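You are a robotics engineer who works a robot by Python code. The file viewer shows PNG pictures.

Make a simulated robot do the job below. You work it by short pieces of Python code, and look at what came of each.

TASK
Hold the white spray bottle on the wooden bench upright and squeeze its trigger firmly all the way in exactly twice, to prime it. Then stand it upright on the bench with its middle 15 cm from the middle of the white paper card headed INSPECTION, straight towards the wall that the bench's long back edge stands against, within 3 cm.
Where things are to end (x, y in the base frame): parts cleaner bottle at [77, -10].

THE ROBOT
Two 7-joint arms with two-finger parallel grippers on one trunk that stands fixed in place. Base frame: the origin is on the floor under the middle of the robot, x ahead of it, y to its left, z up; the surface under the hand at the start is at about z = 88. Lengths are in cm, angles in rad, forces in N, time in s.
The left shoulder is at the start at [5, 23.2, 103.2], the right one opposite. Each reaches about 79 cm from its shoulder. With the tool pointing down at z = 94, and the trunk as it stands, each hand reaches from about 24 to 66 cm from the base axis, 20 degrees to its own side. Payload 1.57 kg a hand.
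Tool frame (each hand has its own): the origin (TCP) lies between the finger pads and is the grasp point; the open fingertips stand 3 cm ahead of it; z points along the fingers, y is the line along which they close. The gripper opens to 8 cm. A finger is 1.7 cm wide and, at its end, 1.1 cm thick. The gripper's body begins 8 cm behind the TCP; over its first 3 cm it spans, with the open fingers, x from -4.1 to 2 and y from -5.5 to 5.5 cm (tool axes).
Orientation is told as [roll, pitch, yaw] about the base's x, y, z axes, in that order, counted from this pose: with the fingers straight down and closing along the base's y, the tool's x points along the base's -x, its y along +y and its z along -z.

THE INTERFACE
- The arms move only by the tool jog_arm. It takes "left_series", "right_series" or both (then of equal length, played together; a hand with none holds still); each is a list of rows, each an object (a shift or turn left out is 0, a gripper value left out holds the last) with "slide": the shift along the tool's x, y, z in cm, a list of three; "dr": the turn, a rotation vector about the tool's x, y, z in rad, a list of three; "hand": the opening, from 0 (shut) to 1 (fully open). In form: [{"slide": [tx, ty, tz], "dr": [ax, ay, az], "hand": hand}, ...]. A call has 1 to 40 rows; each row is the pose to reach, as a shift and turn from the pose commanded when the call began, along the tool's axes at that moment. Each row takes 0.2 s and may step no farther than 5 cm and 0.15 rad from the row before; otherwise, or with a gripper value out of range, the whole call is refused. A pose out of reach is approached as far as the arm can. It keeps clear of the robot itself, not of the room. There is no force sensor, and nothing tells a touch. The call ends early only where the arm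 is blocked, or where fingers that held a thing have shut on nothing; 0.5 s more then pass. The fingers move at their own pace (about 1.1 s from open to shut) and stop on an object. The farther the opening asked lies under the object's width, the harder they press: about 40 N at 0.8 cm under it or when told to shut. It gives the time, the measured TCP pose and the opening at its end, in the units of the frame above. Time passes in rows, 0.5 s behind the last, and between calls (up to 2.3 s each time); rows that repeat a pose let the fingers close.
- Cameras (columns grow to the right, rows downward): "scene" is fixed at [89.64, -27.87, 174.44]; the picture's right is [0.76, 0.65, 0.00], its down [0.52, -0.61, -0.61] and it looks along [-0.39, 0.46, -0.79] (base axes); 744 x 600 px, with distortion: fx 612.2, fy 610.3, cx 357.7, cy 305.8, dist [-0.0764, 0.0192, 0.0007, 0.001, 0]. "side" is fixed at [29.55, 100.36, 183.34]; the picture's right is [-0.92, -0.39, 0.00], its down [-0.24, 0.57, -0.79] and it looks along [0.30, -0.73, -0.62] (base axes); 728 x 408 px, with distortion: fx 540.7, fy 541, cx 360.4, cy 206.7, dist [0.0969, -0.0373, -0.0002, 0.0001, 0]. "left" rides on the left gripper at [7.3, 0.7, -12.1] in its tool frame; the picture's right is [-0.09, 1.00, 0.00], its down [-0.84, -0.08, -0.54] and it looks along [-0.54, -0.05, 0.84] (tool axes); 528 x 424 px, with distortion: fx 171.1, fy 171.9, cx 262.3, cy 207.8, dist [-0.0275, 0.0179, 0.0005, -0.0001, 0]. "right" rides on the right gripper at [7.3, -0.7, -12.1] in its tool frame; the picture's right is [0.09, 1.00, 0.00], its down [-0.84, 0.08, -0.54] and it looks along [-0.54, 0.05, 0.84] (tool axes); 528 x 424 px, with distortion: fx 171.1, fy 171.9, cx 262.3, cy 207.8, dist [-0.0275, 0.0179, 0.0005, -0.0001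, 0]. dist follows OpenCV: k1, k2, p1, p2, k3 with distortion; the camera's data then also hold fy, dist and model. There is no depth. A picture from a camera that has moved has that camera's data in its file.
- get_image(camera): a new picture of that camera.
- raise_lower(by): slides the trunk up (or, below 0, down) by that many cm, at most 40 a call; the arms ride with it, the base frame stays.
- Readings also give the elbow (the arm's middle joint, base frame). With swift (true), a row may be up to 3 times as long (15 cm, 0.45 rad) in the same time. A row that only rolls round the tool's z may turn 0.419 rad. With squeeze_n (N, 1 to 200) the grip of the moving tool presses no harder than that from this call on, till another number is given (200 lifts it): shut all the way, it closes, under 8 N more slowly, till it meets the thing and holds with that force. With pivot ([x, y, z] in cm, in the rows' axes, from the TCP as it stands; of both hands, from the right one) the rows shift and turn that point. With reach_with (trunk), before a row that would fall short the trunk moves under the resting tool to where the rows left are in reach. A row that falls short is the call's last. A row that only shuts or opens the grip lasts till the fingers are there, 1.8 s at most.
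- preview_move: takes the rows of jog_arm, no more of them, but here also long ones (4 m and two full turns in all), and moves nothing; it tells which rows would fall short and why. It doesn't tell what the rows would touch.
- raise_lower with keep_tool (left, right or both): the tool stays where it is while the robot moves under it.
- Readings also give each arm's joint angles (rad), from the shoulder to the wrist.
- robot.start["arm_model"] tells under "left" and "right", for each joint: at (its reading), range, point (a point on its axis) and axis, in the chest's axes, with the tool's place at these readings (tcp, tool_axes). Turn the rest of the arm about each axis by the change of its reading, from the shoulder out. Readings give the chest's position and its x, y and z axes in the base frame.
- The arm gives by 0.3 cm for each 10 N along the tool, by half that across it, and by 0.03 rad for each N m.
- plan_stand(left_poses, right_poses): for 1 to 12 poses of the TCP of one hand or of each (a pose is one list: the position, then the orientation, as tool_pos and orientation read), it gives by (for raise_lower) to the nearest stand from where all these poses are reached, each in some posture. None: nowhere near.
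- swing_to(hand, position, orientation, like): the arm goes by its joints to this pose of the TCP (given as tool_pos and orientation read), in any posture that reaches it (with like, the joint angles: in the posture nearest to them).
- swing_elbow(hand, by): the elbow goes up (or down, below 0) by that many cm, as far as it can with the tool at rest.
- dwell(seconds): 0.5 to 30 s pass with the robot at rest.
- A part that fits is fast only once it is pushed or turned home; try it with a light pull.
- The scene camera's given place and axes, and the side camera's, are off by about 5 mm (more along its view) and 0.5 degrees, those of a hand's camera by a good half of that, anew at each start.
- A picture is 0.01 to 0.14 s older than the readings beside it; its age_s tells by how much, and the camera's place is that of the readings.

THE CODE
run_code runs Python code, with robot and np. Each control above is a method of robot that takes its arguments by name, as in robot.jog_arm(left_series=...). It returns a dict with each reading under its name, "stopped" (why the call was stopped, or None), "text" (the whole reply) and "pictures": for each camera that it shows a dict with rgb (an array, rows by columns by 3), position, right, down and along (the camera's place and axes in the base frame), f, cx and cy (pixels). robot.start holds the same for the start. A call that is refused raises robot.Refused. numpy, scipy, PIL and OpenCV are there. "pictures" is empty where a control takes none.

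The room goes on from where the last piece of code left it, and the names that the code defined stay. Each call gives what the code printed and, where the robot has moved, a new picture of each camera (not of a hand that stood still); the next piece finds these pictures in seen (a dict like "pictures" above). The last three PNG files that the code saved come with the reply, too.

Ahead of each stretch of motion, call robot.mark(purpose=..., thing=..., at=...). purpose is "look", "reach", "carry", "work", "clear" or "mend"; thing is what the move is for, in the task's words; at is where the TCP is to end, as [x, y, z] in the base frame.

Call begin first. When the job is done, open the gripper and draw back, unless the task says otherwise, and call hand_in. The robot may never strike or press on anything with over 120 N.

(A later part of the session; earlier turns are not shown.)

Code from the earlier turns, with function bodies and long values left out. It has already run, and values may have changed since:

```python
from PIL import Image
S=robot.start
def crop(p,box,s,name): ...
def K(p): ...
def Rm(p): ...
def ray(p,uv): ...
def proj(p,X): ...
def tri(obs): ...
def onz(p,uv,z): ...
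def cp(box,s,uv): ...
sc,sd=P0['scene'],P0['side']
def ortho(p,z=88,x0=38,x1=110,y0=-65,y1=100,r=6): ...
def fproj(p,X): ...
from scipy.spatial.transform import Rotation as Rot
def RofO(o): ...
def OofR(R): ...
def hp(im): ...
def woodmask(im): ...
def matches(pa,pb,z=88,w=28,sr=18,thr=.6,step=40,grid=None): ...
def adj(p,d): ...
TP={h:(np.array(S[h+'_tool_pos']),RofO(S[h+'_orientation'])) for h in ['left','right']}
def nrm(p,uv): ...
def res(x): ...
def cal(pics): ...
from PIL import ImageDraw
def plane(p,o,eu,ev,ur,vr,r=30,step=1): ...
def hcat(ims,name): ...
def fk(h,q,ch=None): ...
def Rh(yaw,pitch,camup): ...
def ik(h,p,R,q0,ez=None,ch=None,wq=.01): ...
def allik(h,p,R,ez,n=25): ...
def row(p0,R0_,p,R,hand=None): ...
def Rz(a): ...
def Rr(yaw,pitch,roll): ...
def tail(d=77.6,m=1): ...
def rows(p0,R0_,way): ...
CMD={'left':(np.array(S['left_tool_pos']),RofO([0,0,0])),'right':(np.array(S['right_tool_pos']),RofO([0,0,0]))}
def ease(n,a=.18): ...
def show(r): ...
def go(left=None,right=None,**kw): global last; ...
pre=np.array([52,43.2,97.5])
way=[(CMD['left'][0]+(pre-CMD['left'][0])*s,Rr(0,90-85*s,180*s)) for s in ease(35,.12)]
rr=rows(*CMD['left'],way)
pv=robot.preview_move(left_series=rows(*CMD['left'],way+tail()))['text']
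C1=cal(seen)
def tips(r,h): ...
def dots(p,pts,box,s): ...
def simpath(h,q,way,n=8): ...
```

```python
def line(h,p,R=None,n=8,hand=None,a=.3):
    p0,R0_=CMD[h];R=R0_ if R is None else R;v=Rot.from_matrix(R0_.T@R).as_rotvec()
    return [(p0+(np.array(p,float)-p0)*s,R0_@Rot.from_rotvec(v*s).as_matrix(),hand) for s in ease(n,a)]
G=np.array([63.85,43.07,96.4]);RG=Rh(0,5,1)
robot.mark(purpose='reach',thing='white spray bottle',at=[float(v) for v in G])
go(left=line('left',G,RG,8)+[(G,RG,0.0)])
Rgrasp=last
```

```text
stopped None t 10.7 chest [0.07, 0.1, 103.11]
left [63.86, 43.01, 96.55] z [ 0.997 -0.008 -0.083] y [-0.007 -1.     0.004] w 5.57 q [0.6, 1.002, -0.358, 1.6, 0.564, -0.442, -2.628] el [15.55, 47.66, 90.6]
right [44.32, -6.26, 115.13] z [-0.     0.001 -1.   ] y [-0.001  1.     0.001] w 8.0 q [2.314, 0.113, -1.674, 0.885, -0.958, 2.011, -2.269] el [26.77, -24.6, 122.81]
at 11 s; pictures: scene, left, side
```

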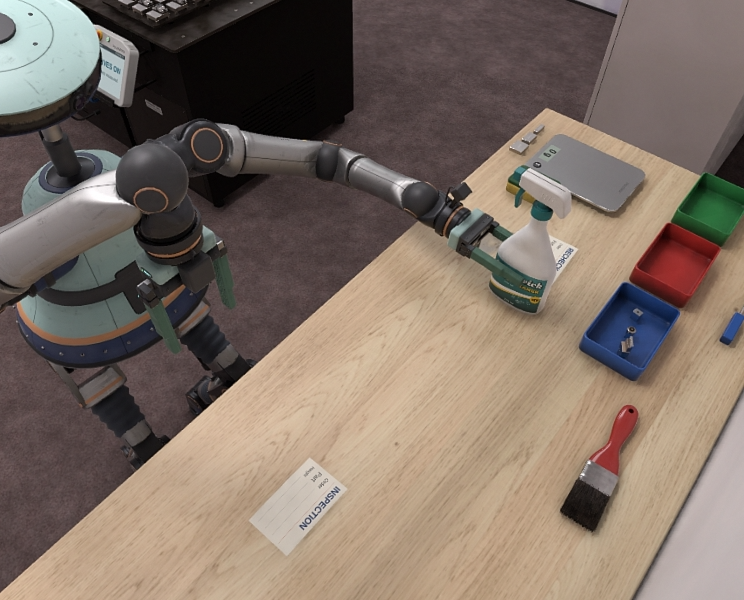

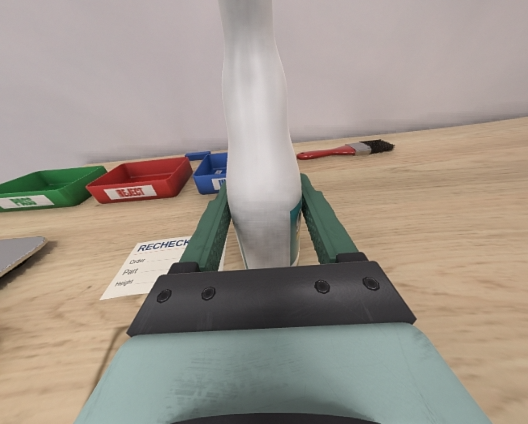

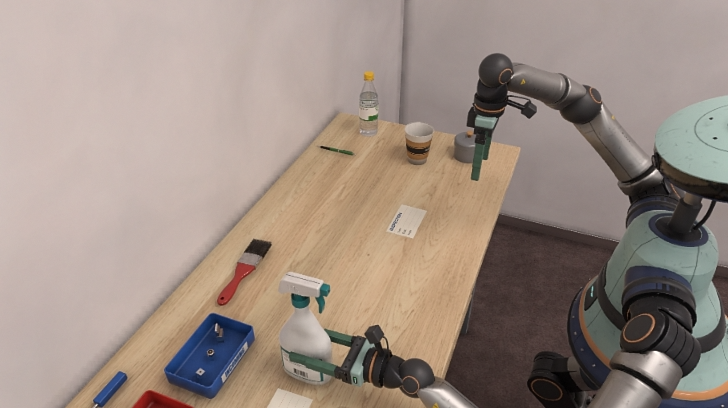

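```python
C2=cal(seen);seen_grasp=dict(seen)
hcat([plane(C2[k],[0,43.02,0],[1,0,0],[0,0,1],(57,73),(85,118)) for k in ['scene','side']],'a.png')
B0=np.array([65.25,42.85,88.])
def ev(yaw): return np.array([np.cos(np.radians(yaw)),np.sin(np.radians(yaw)),0])
def Lpose(B,yaw): return (np.array(B,float)+Rz(np.radians(yaw))@(G-B0),Rh(yaw,5,1))
def Rpose(B,yaw,back=0,off=-1.4,h=20.7): return (np.array(B,float)+ev(yaw)*off+[0,0,h]-ev(yaw+90)*(back+.5),Rh(yaw+90,0,0))
def smooth(t): t=np.clip(t,0,1);return t*t*(3-2*t)
def carry(B,yaw,n=22):
    B=np.array(B,float);L=[];Rr_=[];pre,Rg=Rpose(B,yaw,8)
    for i,s in enumerate(ease(n,.25)):
        t=(i+1)/n;sx=smooth((t-.06)/.94)
        b=B0+(B-B0)*np.array([sx,sx,smooth(t/.35)]);L.append(Lpose(b,yaw*sx))
        Rr_.append((CMD['right'][0]+(pre-CMD['right'][0])*s,Rr((yaw+90)*s,90-90*s,0)))
    return L,Rr_
for B,yaw in [((66,8,94),-42),((64,10,94),-45),((66,6,94),-45),((63,6,94),-42)]:
    L,Rr_=carry(B,yaw)
    print(B,yaw)
    print(robot.preview_move(left_series=rows(*CMD['left'],L+[Lpose((76.7,-9.75,91),-25),Lpose((76.8,-9.8,88),-25)]))['text'][:200])
    print(robot.preview_move(right_series=rows(*CMD['right'],Rr_+[Rpose(B,yaw),Rpose(B,yaw,0,0),Rpose(B,yaw+3,0,0,19.5),Rpose(B,yaw,8)]))['text'][:200])
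    for h,W in (('left',L),('right',Rr_+[Rpose(B,yaw,4),Rpose(B,yaw)])):
        q=np.array(last[h+'_joint angles'])
        for w in W: q,e=ik(h,w[0],w[1],q,wq=.3)
        print('  ',h,q.round(2),fk(h,q)[2][3].round(1),round(e,2))
```

```text
(66, 8, 94) -42
every row is in reach
every row is in reach
   left [ 1.36  0.72 -1.22  1.53  1.26 -0.29 -3.  ] [28.1 41.2 98.9] 0.0
   right [ 1.86  0.27 -1.64  1.23 -2.2   0.16 -2.26] [ 32.8 -29.1 111.3] 0.01
(64, 10, 94) -45
every row is in reach
every row is in reach
   left [ 1.91  0.79 -2.03  1.59  1.34  0.14 -2.68] [ 26.1  43.  109.7] 0.0
   right [ 1.83  0.25 -1.56  1.33 -2.53  0.33 -1.98] [ 33.2 -28.4 110.5] 0.0
(66, 6, 94) -45
every row is in reach
every row is in reach
   left [ 1.67  0.7  -1.69  1.49  1.51 -0.04 -3.  ] [ 28.8  40.7 105.3] 0.05
   right [ 1.83  0.33 -1.59  1.3  -2.35  0.24 -2.16] [ 32.6 -30.7 110.5] 0.0
(63, 6, 94) -42
every row is in reach
every row is in reach
   left [ 1.05  0.59 -0.79  1.69  0.99 -0.57 -3.  ] [27.7 38.6 91.8] 0.0
   right [ 1.81  0.4  -1.54  1.44 -2.34  0.27 -2.18] [ 32.2 -32.6 109.9] 0.0
at 11 s; pictures: scene, side, a.png
```

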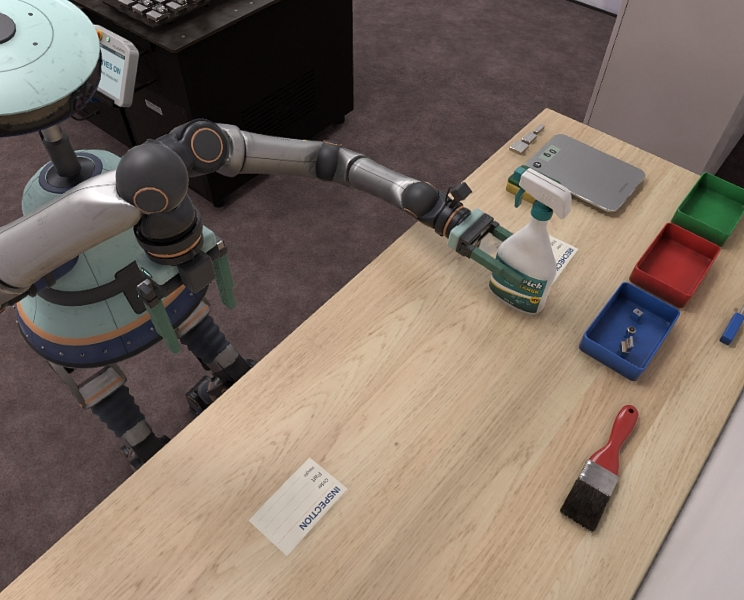

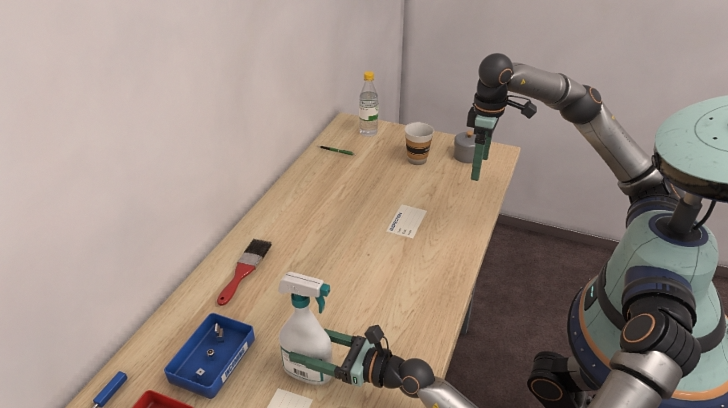

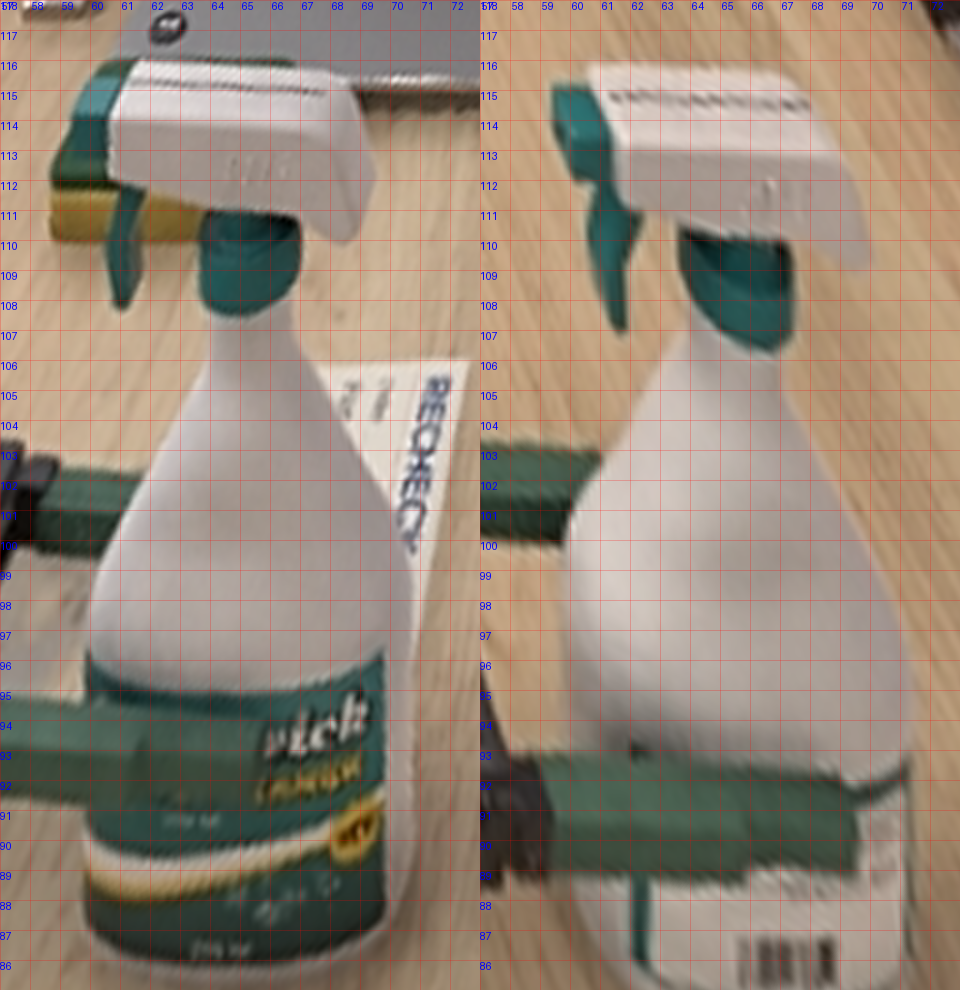

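```python
B0=np.array([65.25,43.07,88.])
B=np.array([64,6,94.]);yaw=-39
L,Rr_=carry(B,yaw)
p1=robot.preview_move(left_series=rows(*CMD['left'],L+[Lpose((76.7,-9.75,91),-25),Lpose((76.8,-9.8,88),-25)]))['text']
p2=robot.preview_move(right_series=rows(*CMD['right'],Rr_+[Rpose(B,yaw),Rpose(B,yaw,0,0),Rpose(B,yaw+2,0,0,19.5),Rpose(B,yaw,8)]))['text']
p3=robot.preview_move(left_series=rows(*CMD['left'],L+[L[-1]]),right_series=rows(*CMD['right'],Rr_+[Rpose(B,yaw)]))['text']
print(p1,p2,p3)
if all(p.startswith('every') for p in (p1,p2,p3)):
    robot.mark(purpose='carry',thing='white spray bottle',at=[float(v) for v in L[-1][0]])
    go(left=L,right=Rr_)
    print(L[-1][0],Rr_[-1][0])
```

```text
every row is in reach every row is in reach every row is in reach
stopped None t 16.1 chest [-0.0, -0.06, 103.11]
left [63.03, 6.96, 102.35] z [ 0.774 -0.627 -0.084] y [-0.629 -0.777  0.001] w 5.57 q [1.232, 0.672, -1.061, 1.674, 0.813, -0.449, -2.651] el [28.07, 40.29, 95.99]
right [57.56, 0.3, 114.72] z [ 0.628  0.778 -0.003] y [-0.778  0.628 -0.002] w 8.0 q [1.88, 0.651, -1.599, 1.679, -2.159, 0.201, -2.302] el [28.69, -39.37, 110.54]
[ 62.91199565   6.88104855 102.4       ] [ 57.56277233   0.27530788 114.7       ]
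at 16 s; pictures: scene, right, left, side
```

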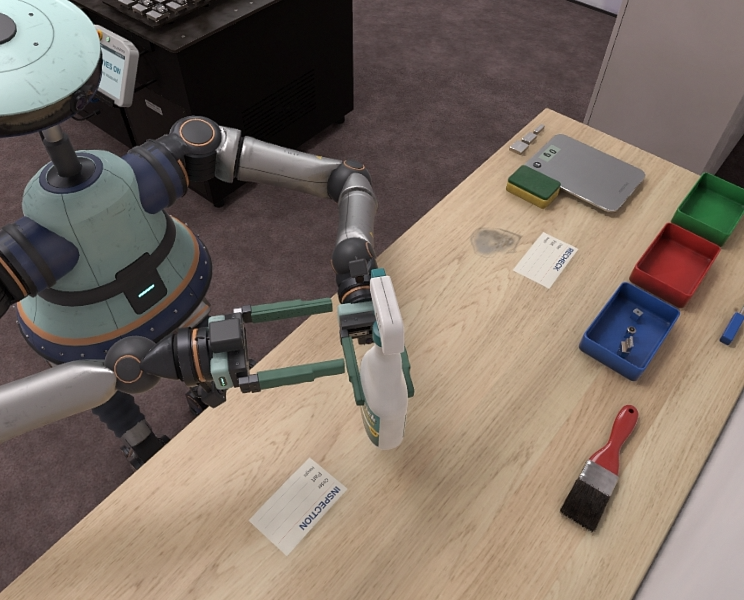

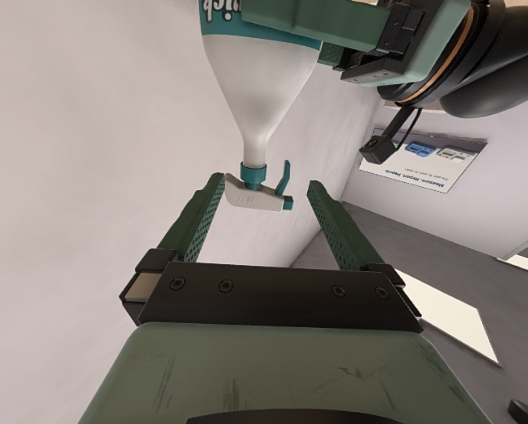

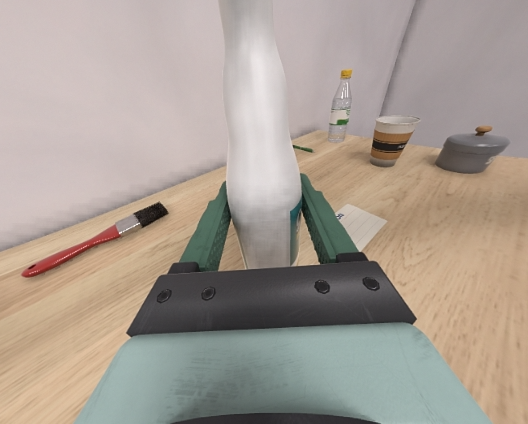

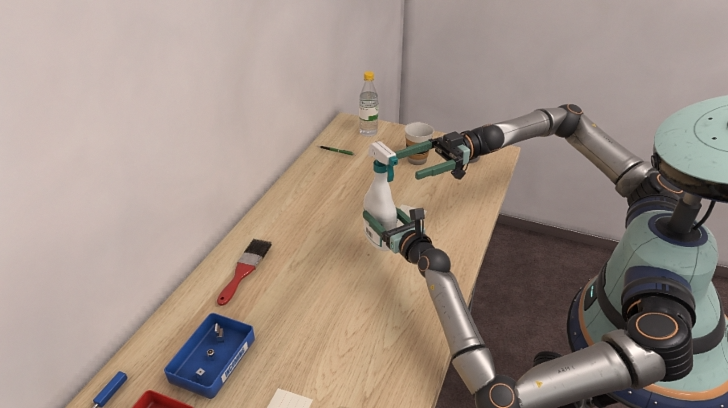

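```python
C3=cal(seen);eu=ev(yaw);en=ev(yaw+90)
Bm=np.array(last['left_tool_pos'])-Rz(np.radians(yaw))@(G-B0);print(Bm)
O_=np.array([Bm[0],Bm[1],0])
hcat([plane(C3['right'],O_,eu,[0,0,1],(-8,7),(108,123),55),plane(C3['right'],O_,eu,[0,0,1],(-9,9),(98,123),33)],'a.png')
loc=np.array([[-4.06,0,27.15],[2.56,0,26.8],[-4.1,0,20],[0,0,21.5]]);W=Bm+loc@Rz(np.radians(yaw)).T
hcat([dots(C3['scene'],np.r_[W,tips(last,'right')],(310,255,430,390),6),dots(C3['side'],np.r_[W,tips(last,'right')],(355,125,445,215),8)],'b.png')
```

```text
[64.11800435  6.07895145 93.95      ]
at 16 s; pictures: a.png, b.png
```

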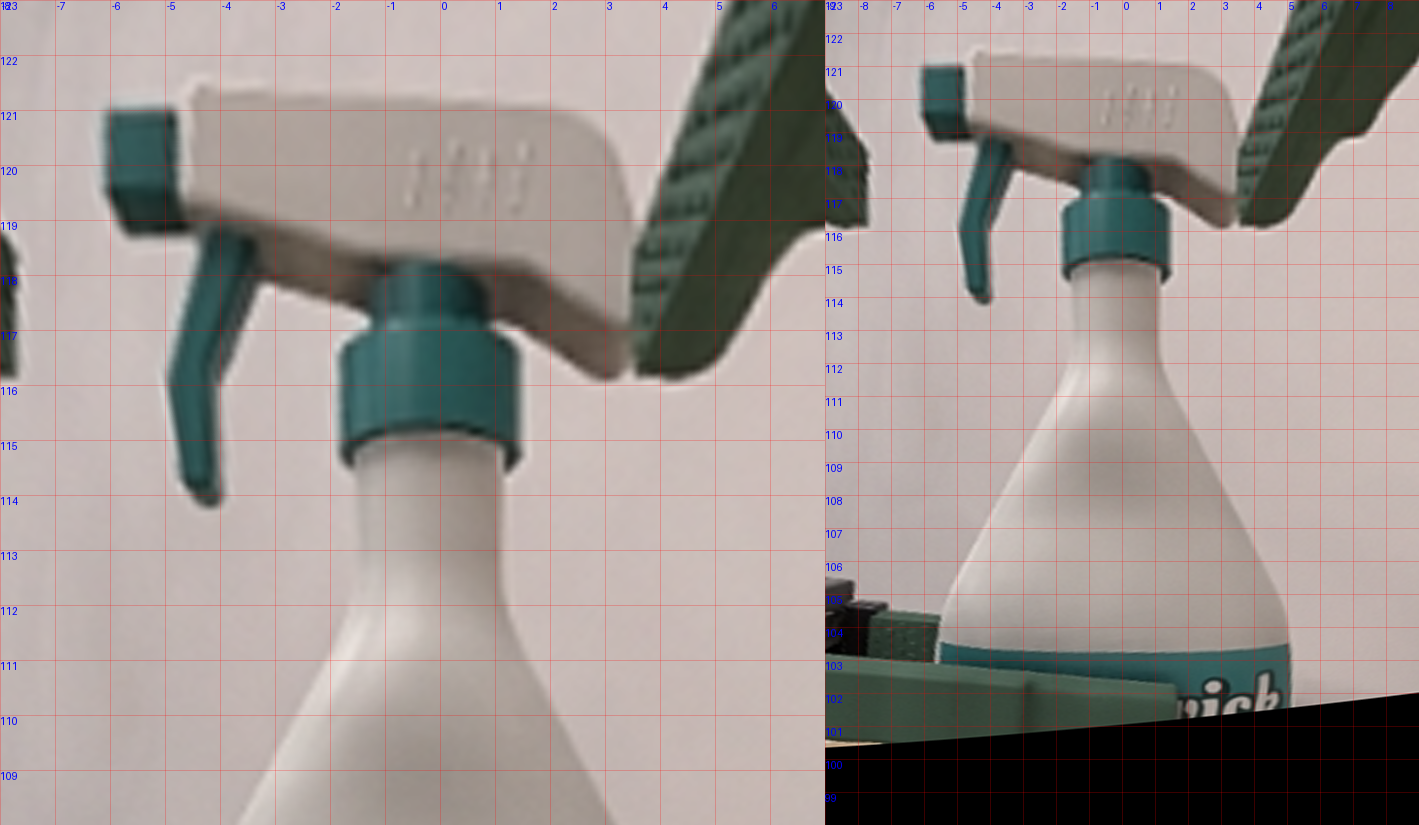

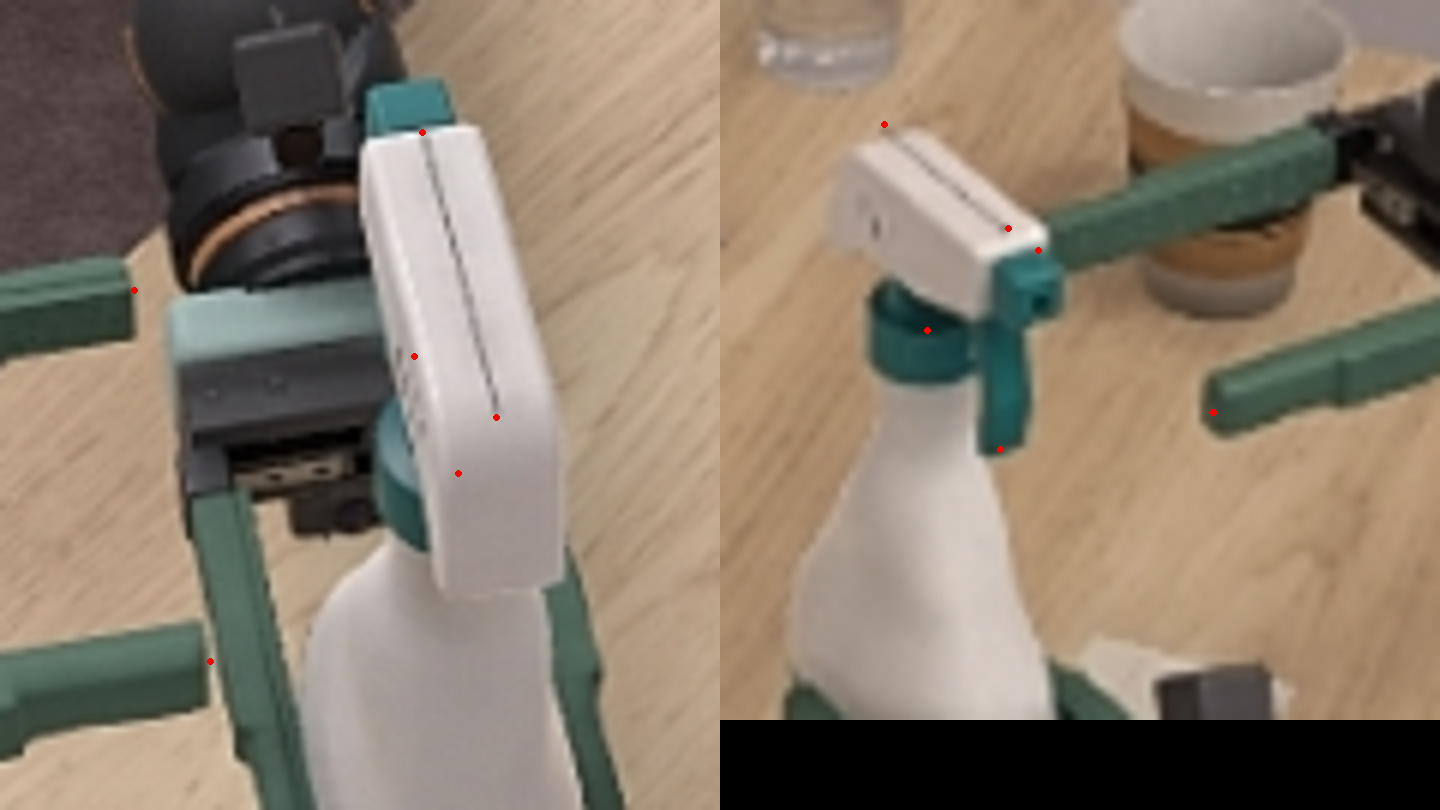

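```python
RS=Rh(yaw+90,0,0)
def RP(uu,back=.3,z=114.7): return O_+eu*uu-en*back+[0,0,z]
robot.mark(purpose='reach',thing='trigger of the white spray bottle',at=[float(v) for v in RP(-1.5)])
go(right=line('right',RP(-1.5),RS,7))
C4=cal(last['pictures']);print(C4.keys())
def look(C,name='a.png'):
    hcat([plane(C['right'],O_,eu,[0,0,1],(-8,6),(109,123),60),dots(C['side'],W,(360,135,420,205),9)],name)
look(C4)
```

```text
stopped None t 17.9 chest [0.01, -0.07, 103.11]
left [63.04, 6.95, 102.36] z [ 0.774 -0.627 -0.084] y [-0.629 -0.777  0.001] w 5.57 q [1.232, 0.672, -1.061, 1.674, 0.813, -0.449, -2.651] el [28.07, 40.29, 95.99]
right [62.65, 6.9, 114.62] z [ 0.628  0.778 -0.003] y [-0.778  0.628 -0.002] w 8.0 q [1.904, 0.363, -1.693, 1.34, -2.08, 0.105, -2.334] el [31.56, -31.87, 112.13]
dict_keys([])
Traceback (most recent call last):
  File "code21", line 9, in <module>
    look(C4)
    ~~~~^^^^
  File "code21", line 8, in look
    hcat([plane(C['right'],O_,eu,[0,0,1],(-8,6),(109,123),60),dots(C['side'],W,(360,135,420,205),9)],name)
                ~^^^^^^^^^
KeyError: 'right'
at 18 s; pictures: scene, right, side
```

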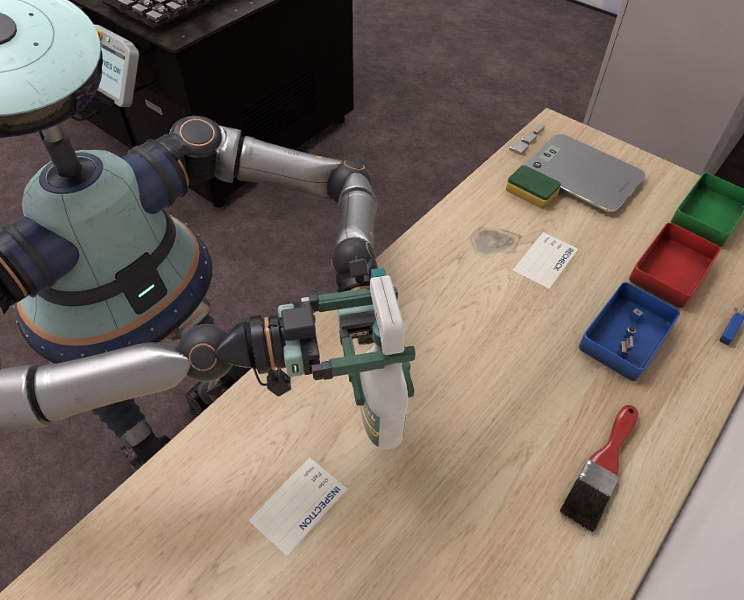

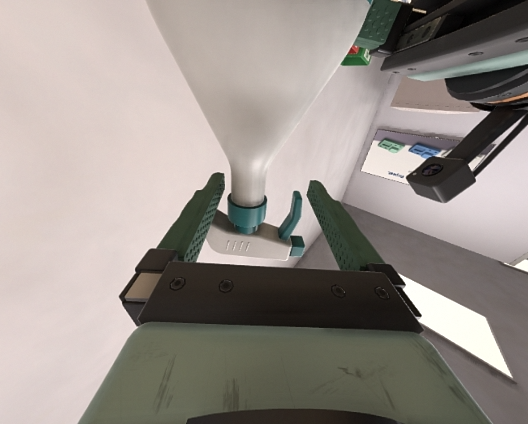

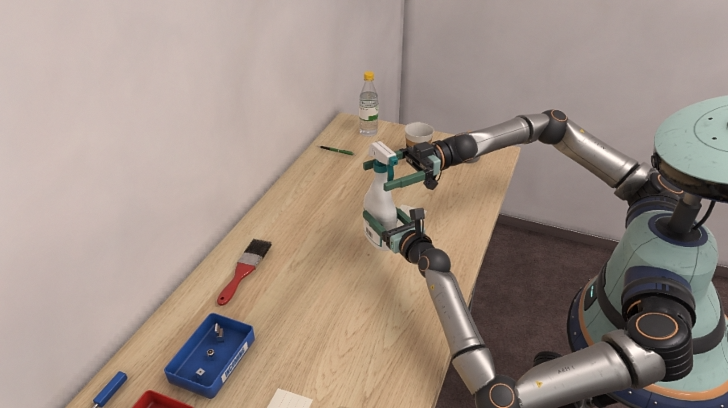

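```python
C4=cal(seen);look(C4)
print((np.array(last['right_tool_pos'])-O_)@np.c_[eu,en,[0,0,1]])
```

```text
[ -1.65755624  -0.28577051 114.62      ]
at 18 s; pictures: a.png
```

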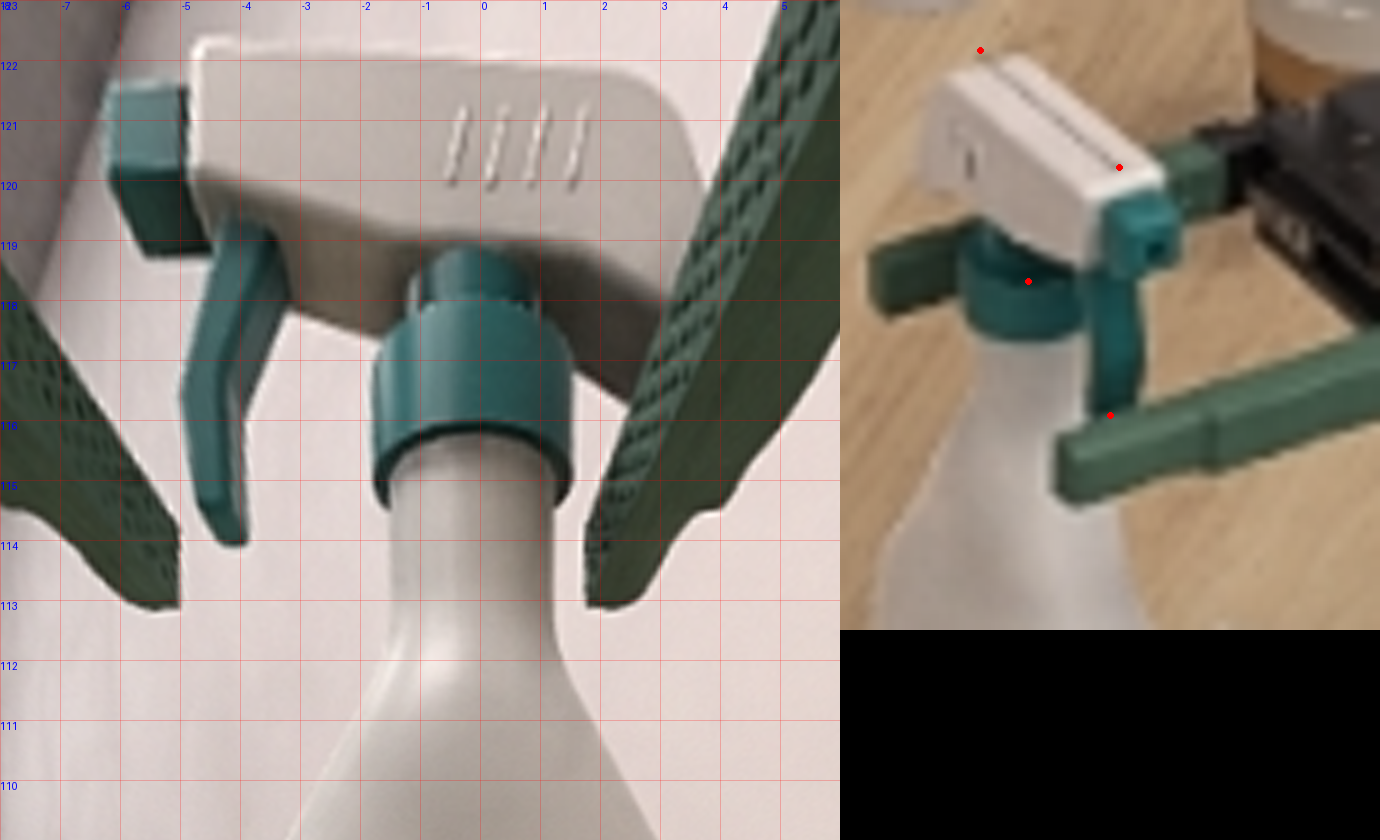

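```python
def sq(seq): return [(RP(u_),RS,w/8) for w,u_ in seq]
robot.mark(purpose='work',thing='trigger of the white spray bottle',at=[float(v) for v in RP(-.62)])
go(right=sq([(7.1,-1.38),(6.2,-1.27),(5.4,-1.08),(4.6,-.8),(3.8,-.62),(0,-.62)]))
def snap(ks=('right','side')): return cal({k:robot.get_image(camera=k)['pictures'][k] for k in ks})
C5=snap();look(C5)
print((np.array(last['right_tool_pos'])-O_)@np.c_[eu,en,[0,0,1]])
```

```text
stopped None t 19.4 chest [0.01, -0.06, 103.11]
left [63.03, 6.82, 102.46] z [ 0.775 -0.626 -0.09 ] y [-0.628 -0.778  0.003] w 5.57 q [1.241, 0.672, -1.065, 1.672, 0.822, -0.457, -2.653] el [28.06, 40.35, 96.2]
right [63.47, 6.15, 114.55] z [ 0.63   0.776 -0.005] y [-0.776  0.63  -0.004] w 5.03 q [1.955, 0.353, -1.785, 1.304, -2.021, 0.04, -2.33] el [31.64, -31.44, 113.07]
[ -0.54830626  -0.35258726 114.55      ]
at 19 s; pictures: scene, right, side, a.png
```

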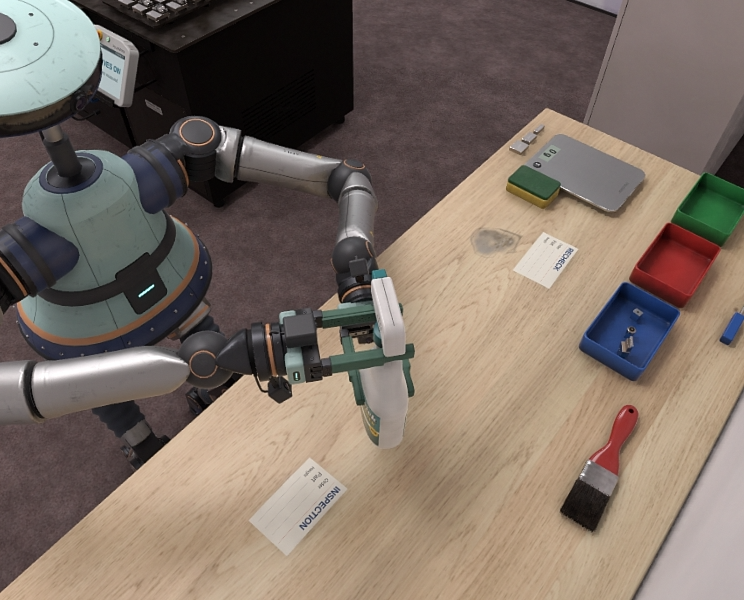

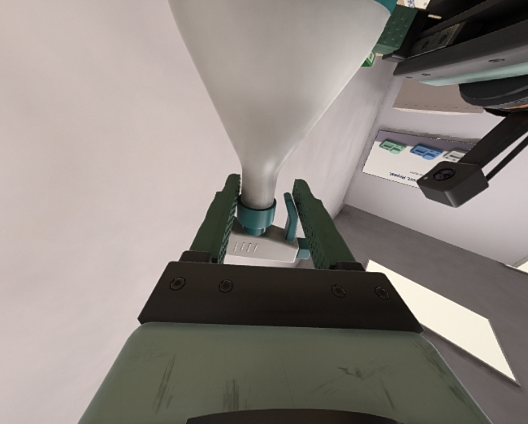

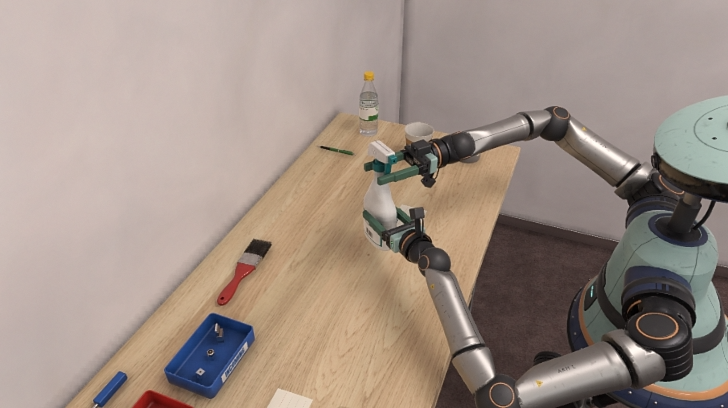

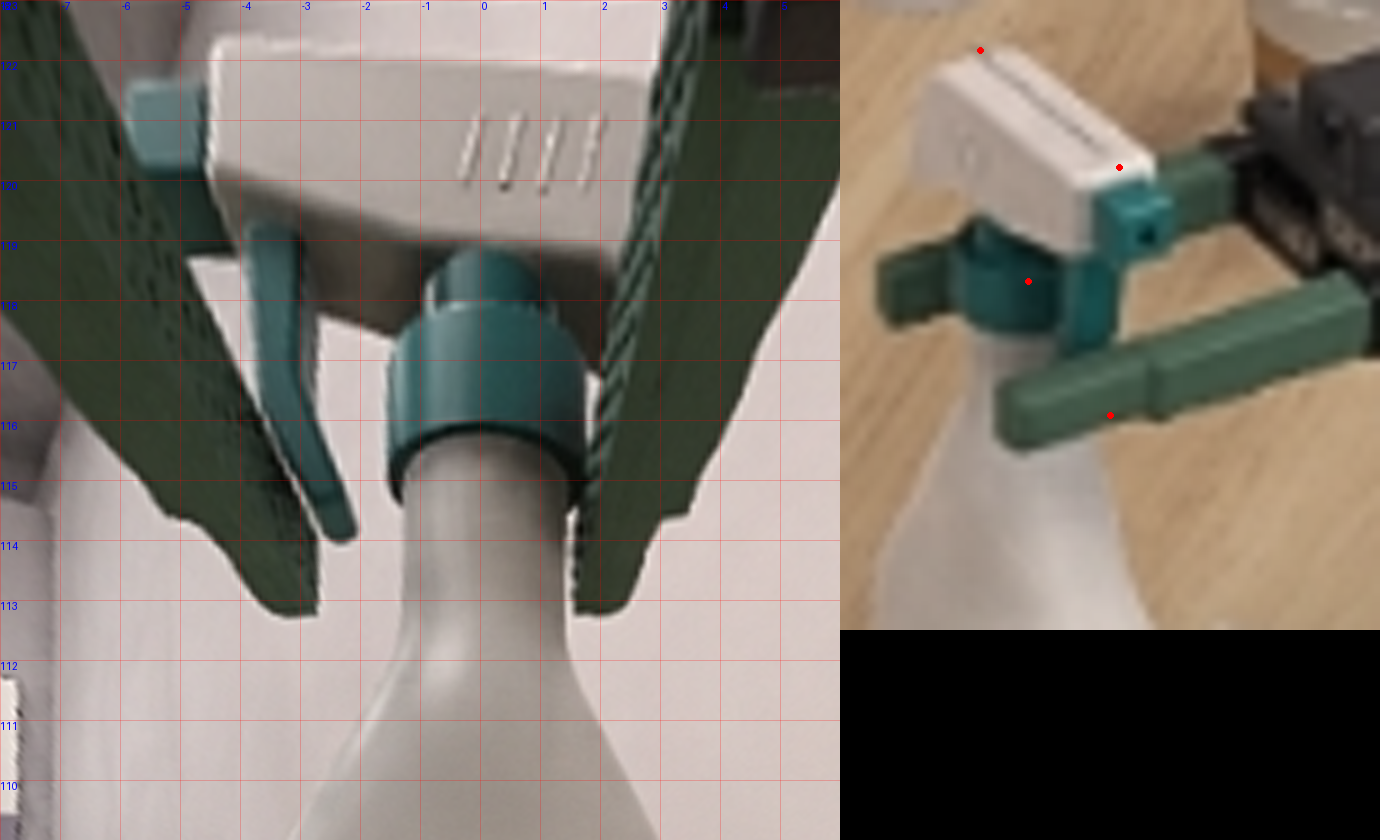

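```python
r=robot.get_image(camera='right');print(r['text'])
C6=cal(r['pictures'])
hcat([plane(C4['right'],O_,eu,[0,0,1],(-6,2),(112,122),58),plane(C5['right'],O_,eu,[0,0,1],(-6,2),(112,122),58),plane(C6['right'],O_,eu,[0,0,1],(-6,2),(112,122),58)],'a.png')
On=O_-en*.65
hcat([plane(C['right'],On,eu,[0,0,1],(-6,0),(113,121),110) for C in (C4,C6)],'b.png')
```

```text
taken
at 19 s; pictures: a.png, b.png
```

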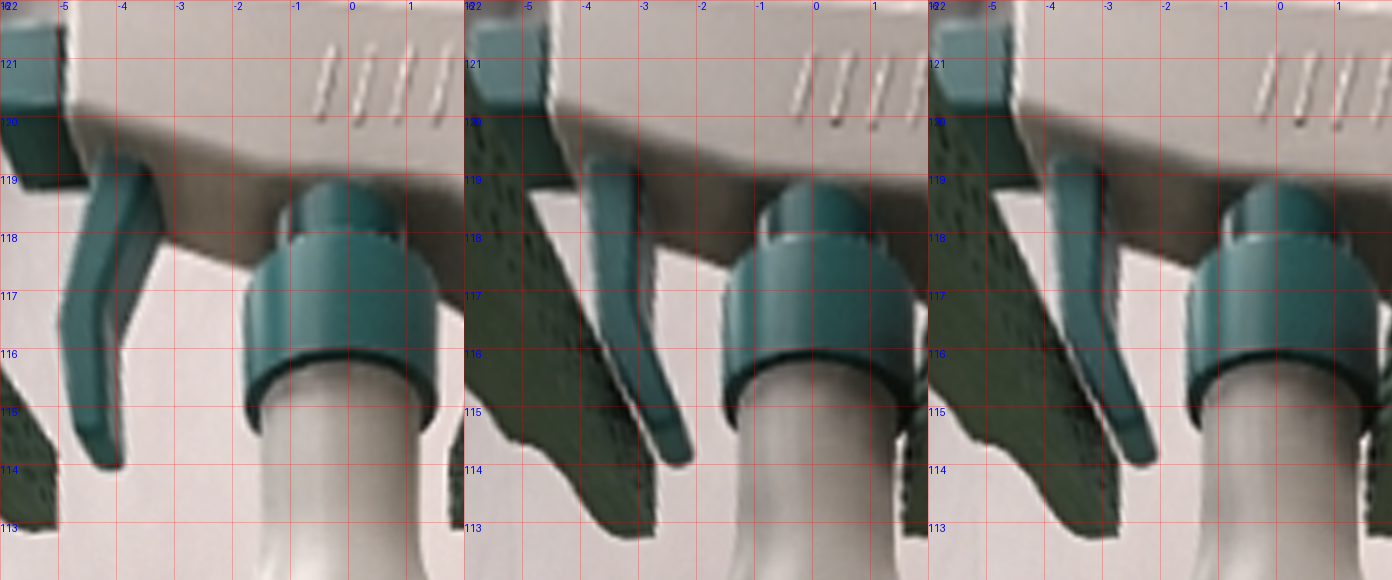

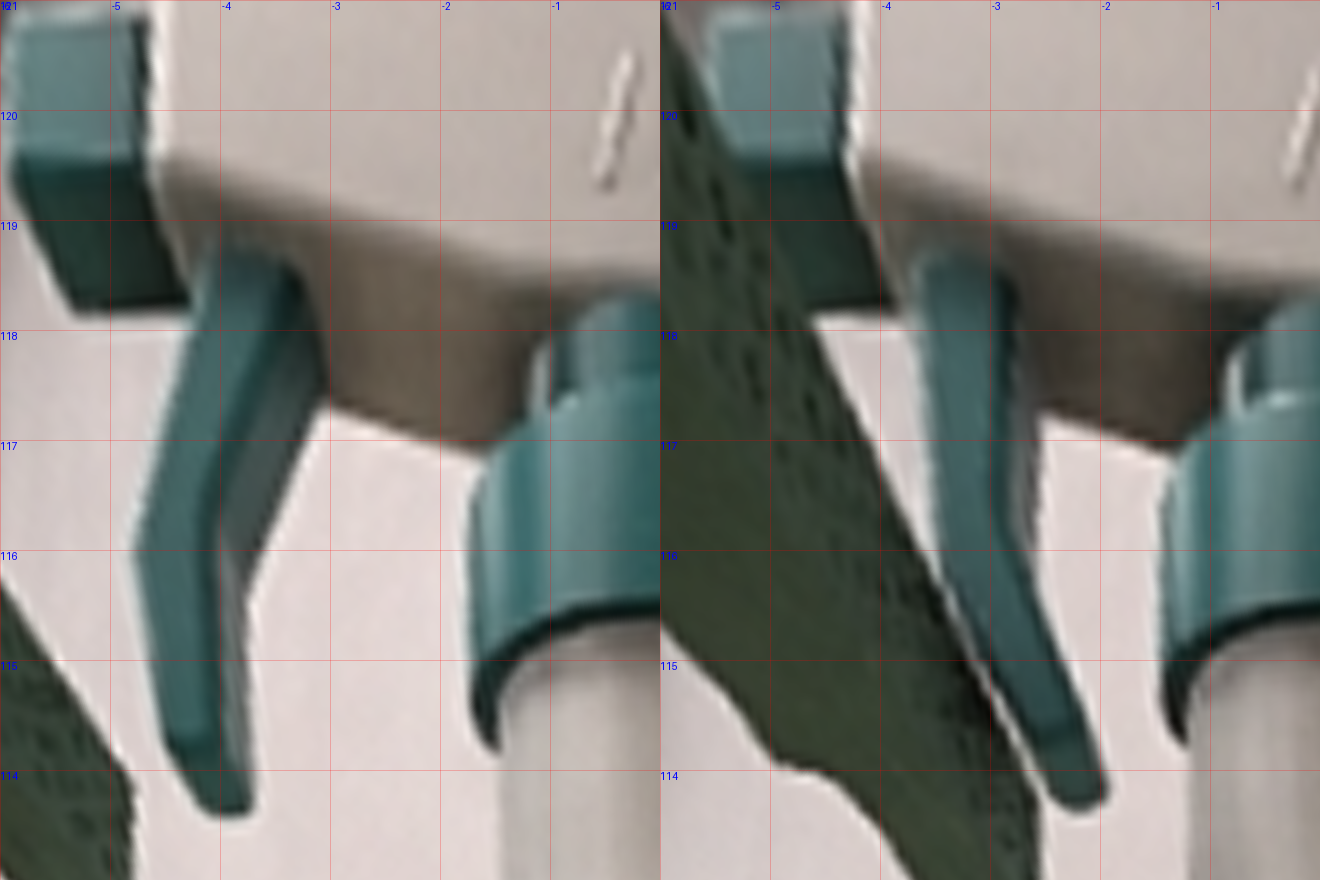

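```python
robot.mark(purpose='work',thing='trigger of the white spray bottle',at=[float(v) for v in RP(-.85)])
go(right=sq([(4.6,-.85)]))
C7=snap(('right',))
hcat([plane(C['right'],On,eu,[0,0,1],(-6,0),(113,121),110) for C in (C6,C7)],'b.png')
print((np.array(last['right_tool_pos'])-O_)@np.c_[eu,en,[0,0,1]])
```

```text
stopped None t 20.2 chest [0.01, -0.06, 103.11]
left [62.93, 6.97, 102.51] z [ 0.774 -0.627 -0.085] y [-0.629 -0.777  0.003] w 5.57 q [1.234, 0.674, -1.059, 1.677, 0.815, -0.45, -2.649] el [27.96, 40.23, 95.97]
right [63.49, 6.24, 114.61] z [ 0.632  0.775 -0.005] y [-0.775  0.632 -0.011] w 5.06 q [1.944, 0.356, -1.765, 1.312, -2.035, 0.056, -2.337] el [31.37, -31.66, 113.2]
[ -0.58940218  -0.27005771 114.61      ]
at 20 s; pictures: scene, right, side, b.png
```

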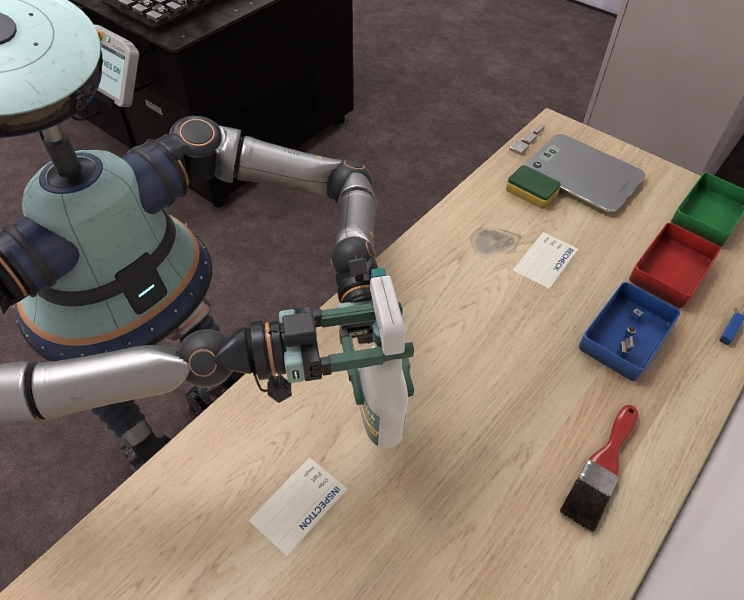

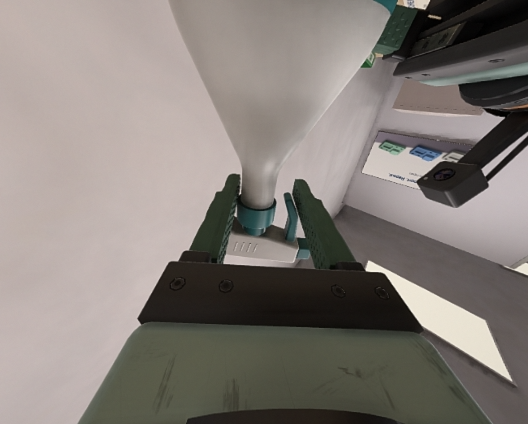

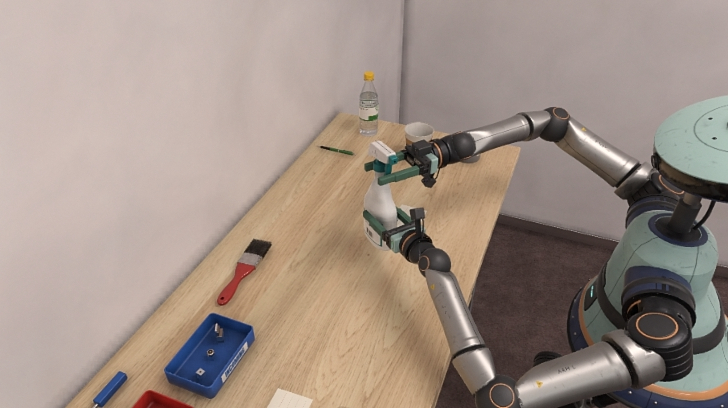

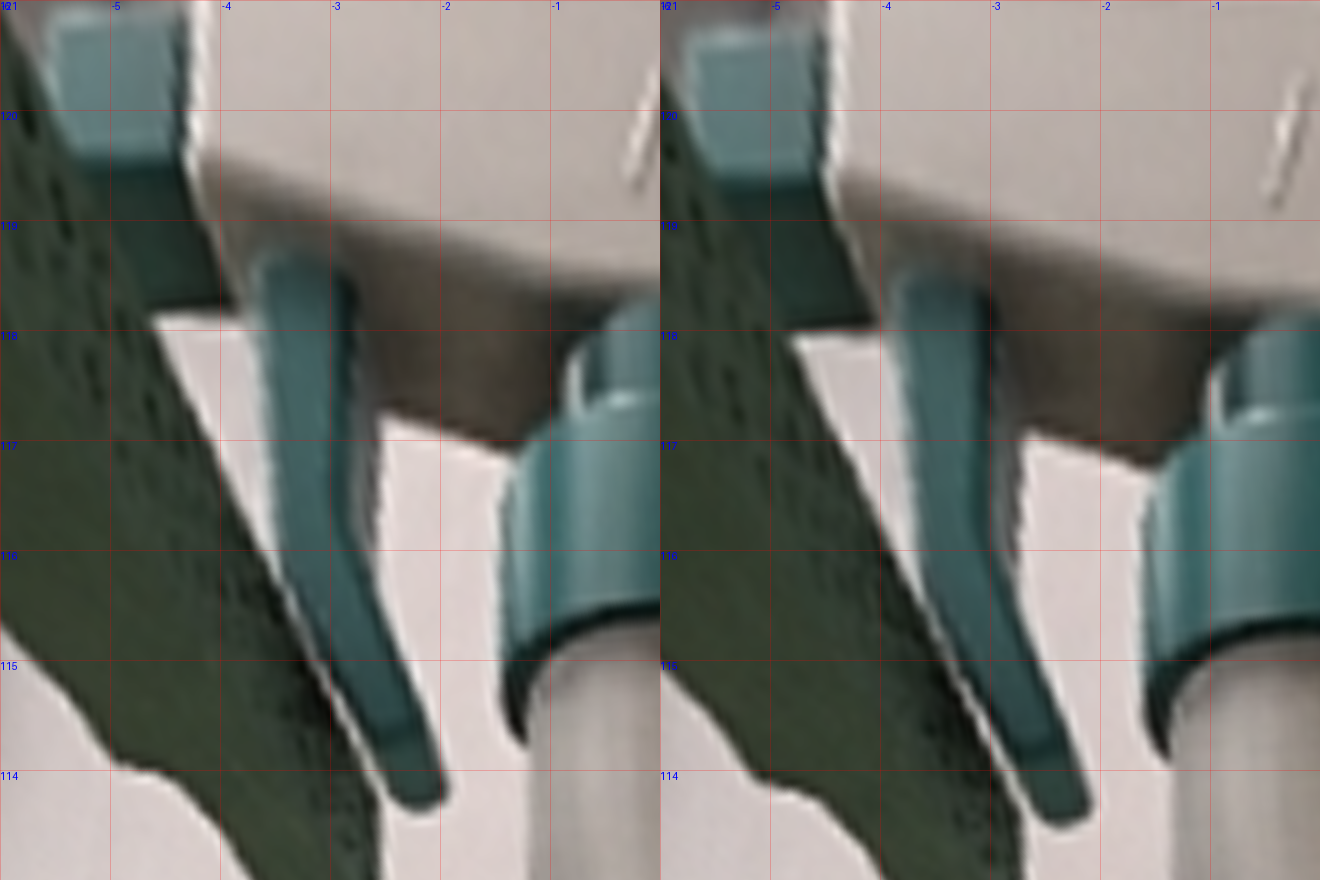

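```python
robot.mark(purpose='work',thing='trigger of the white spray bottle',at=[float(v) for v in RP(-1.4)])
go(right=sq([(5.5,-1.05),(6.3,-1.28),(7.0,-1.4)]))
C8=snap(('right',))
hcat([plane(C['right'],On,eu,[0,0,1],(-6,2.5),(113,121),85) for C in (C4,C8)],'b.png')
print((np.array(last['right_tool_pos'])-O_)@np.c_[eu,en,[0,0,1]])
```

```text
stopped None t 21.4 chest [0.01, -0.06, 103.11]
left [63.05, 6.94, 102.53] z [ 0.774 -0.627 -0.086] y [-0.629 -0.777  0.001] w 5.57 q [1.234, 0.672, -1.061, 1.674, 0.813, -0.449, -2.651] el [27.96, 40.23, 95.97]
right [62.88, 6.82, 114.74] z [ 0.629  0.777 -0.   ] y [-0.777  0.629 -0.001] w 7.05 q [1.906, 0.361, -1.696, 1.332, -2.075, 0.101, -2.337] el [31.66, -31.67, 112.39]
[ -1.42846704  -0.20319849 114.74      ]
at 21 s; pictures: scene, right, side, b.png
```

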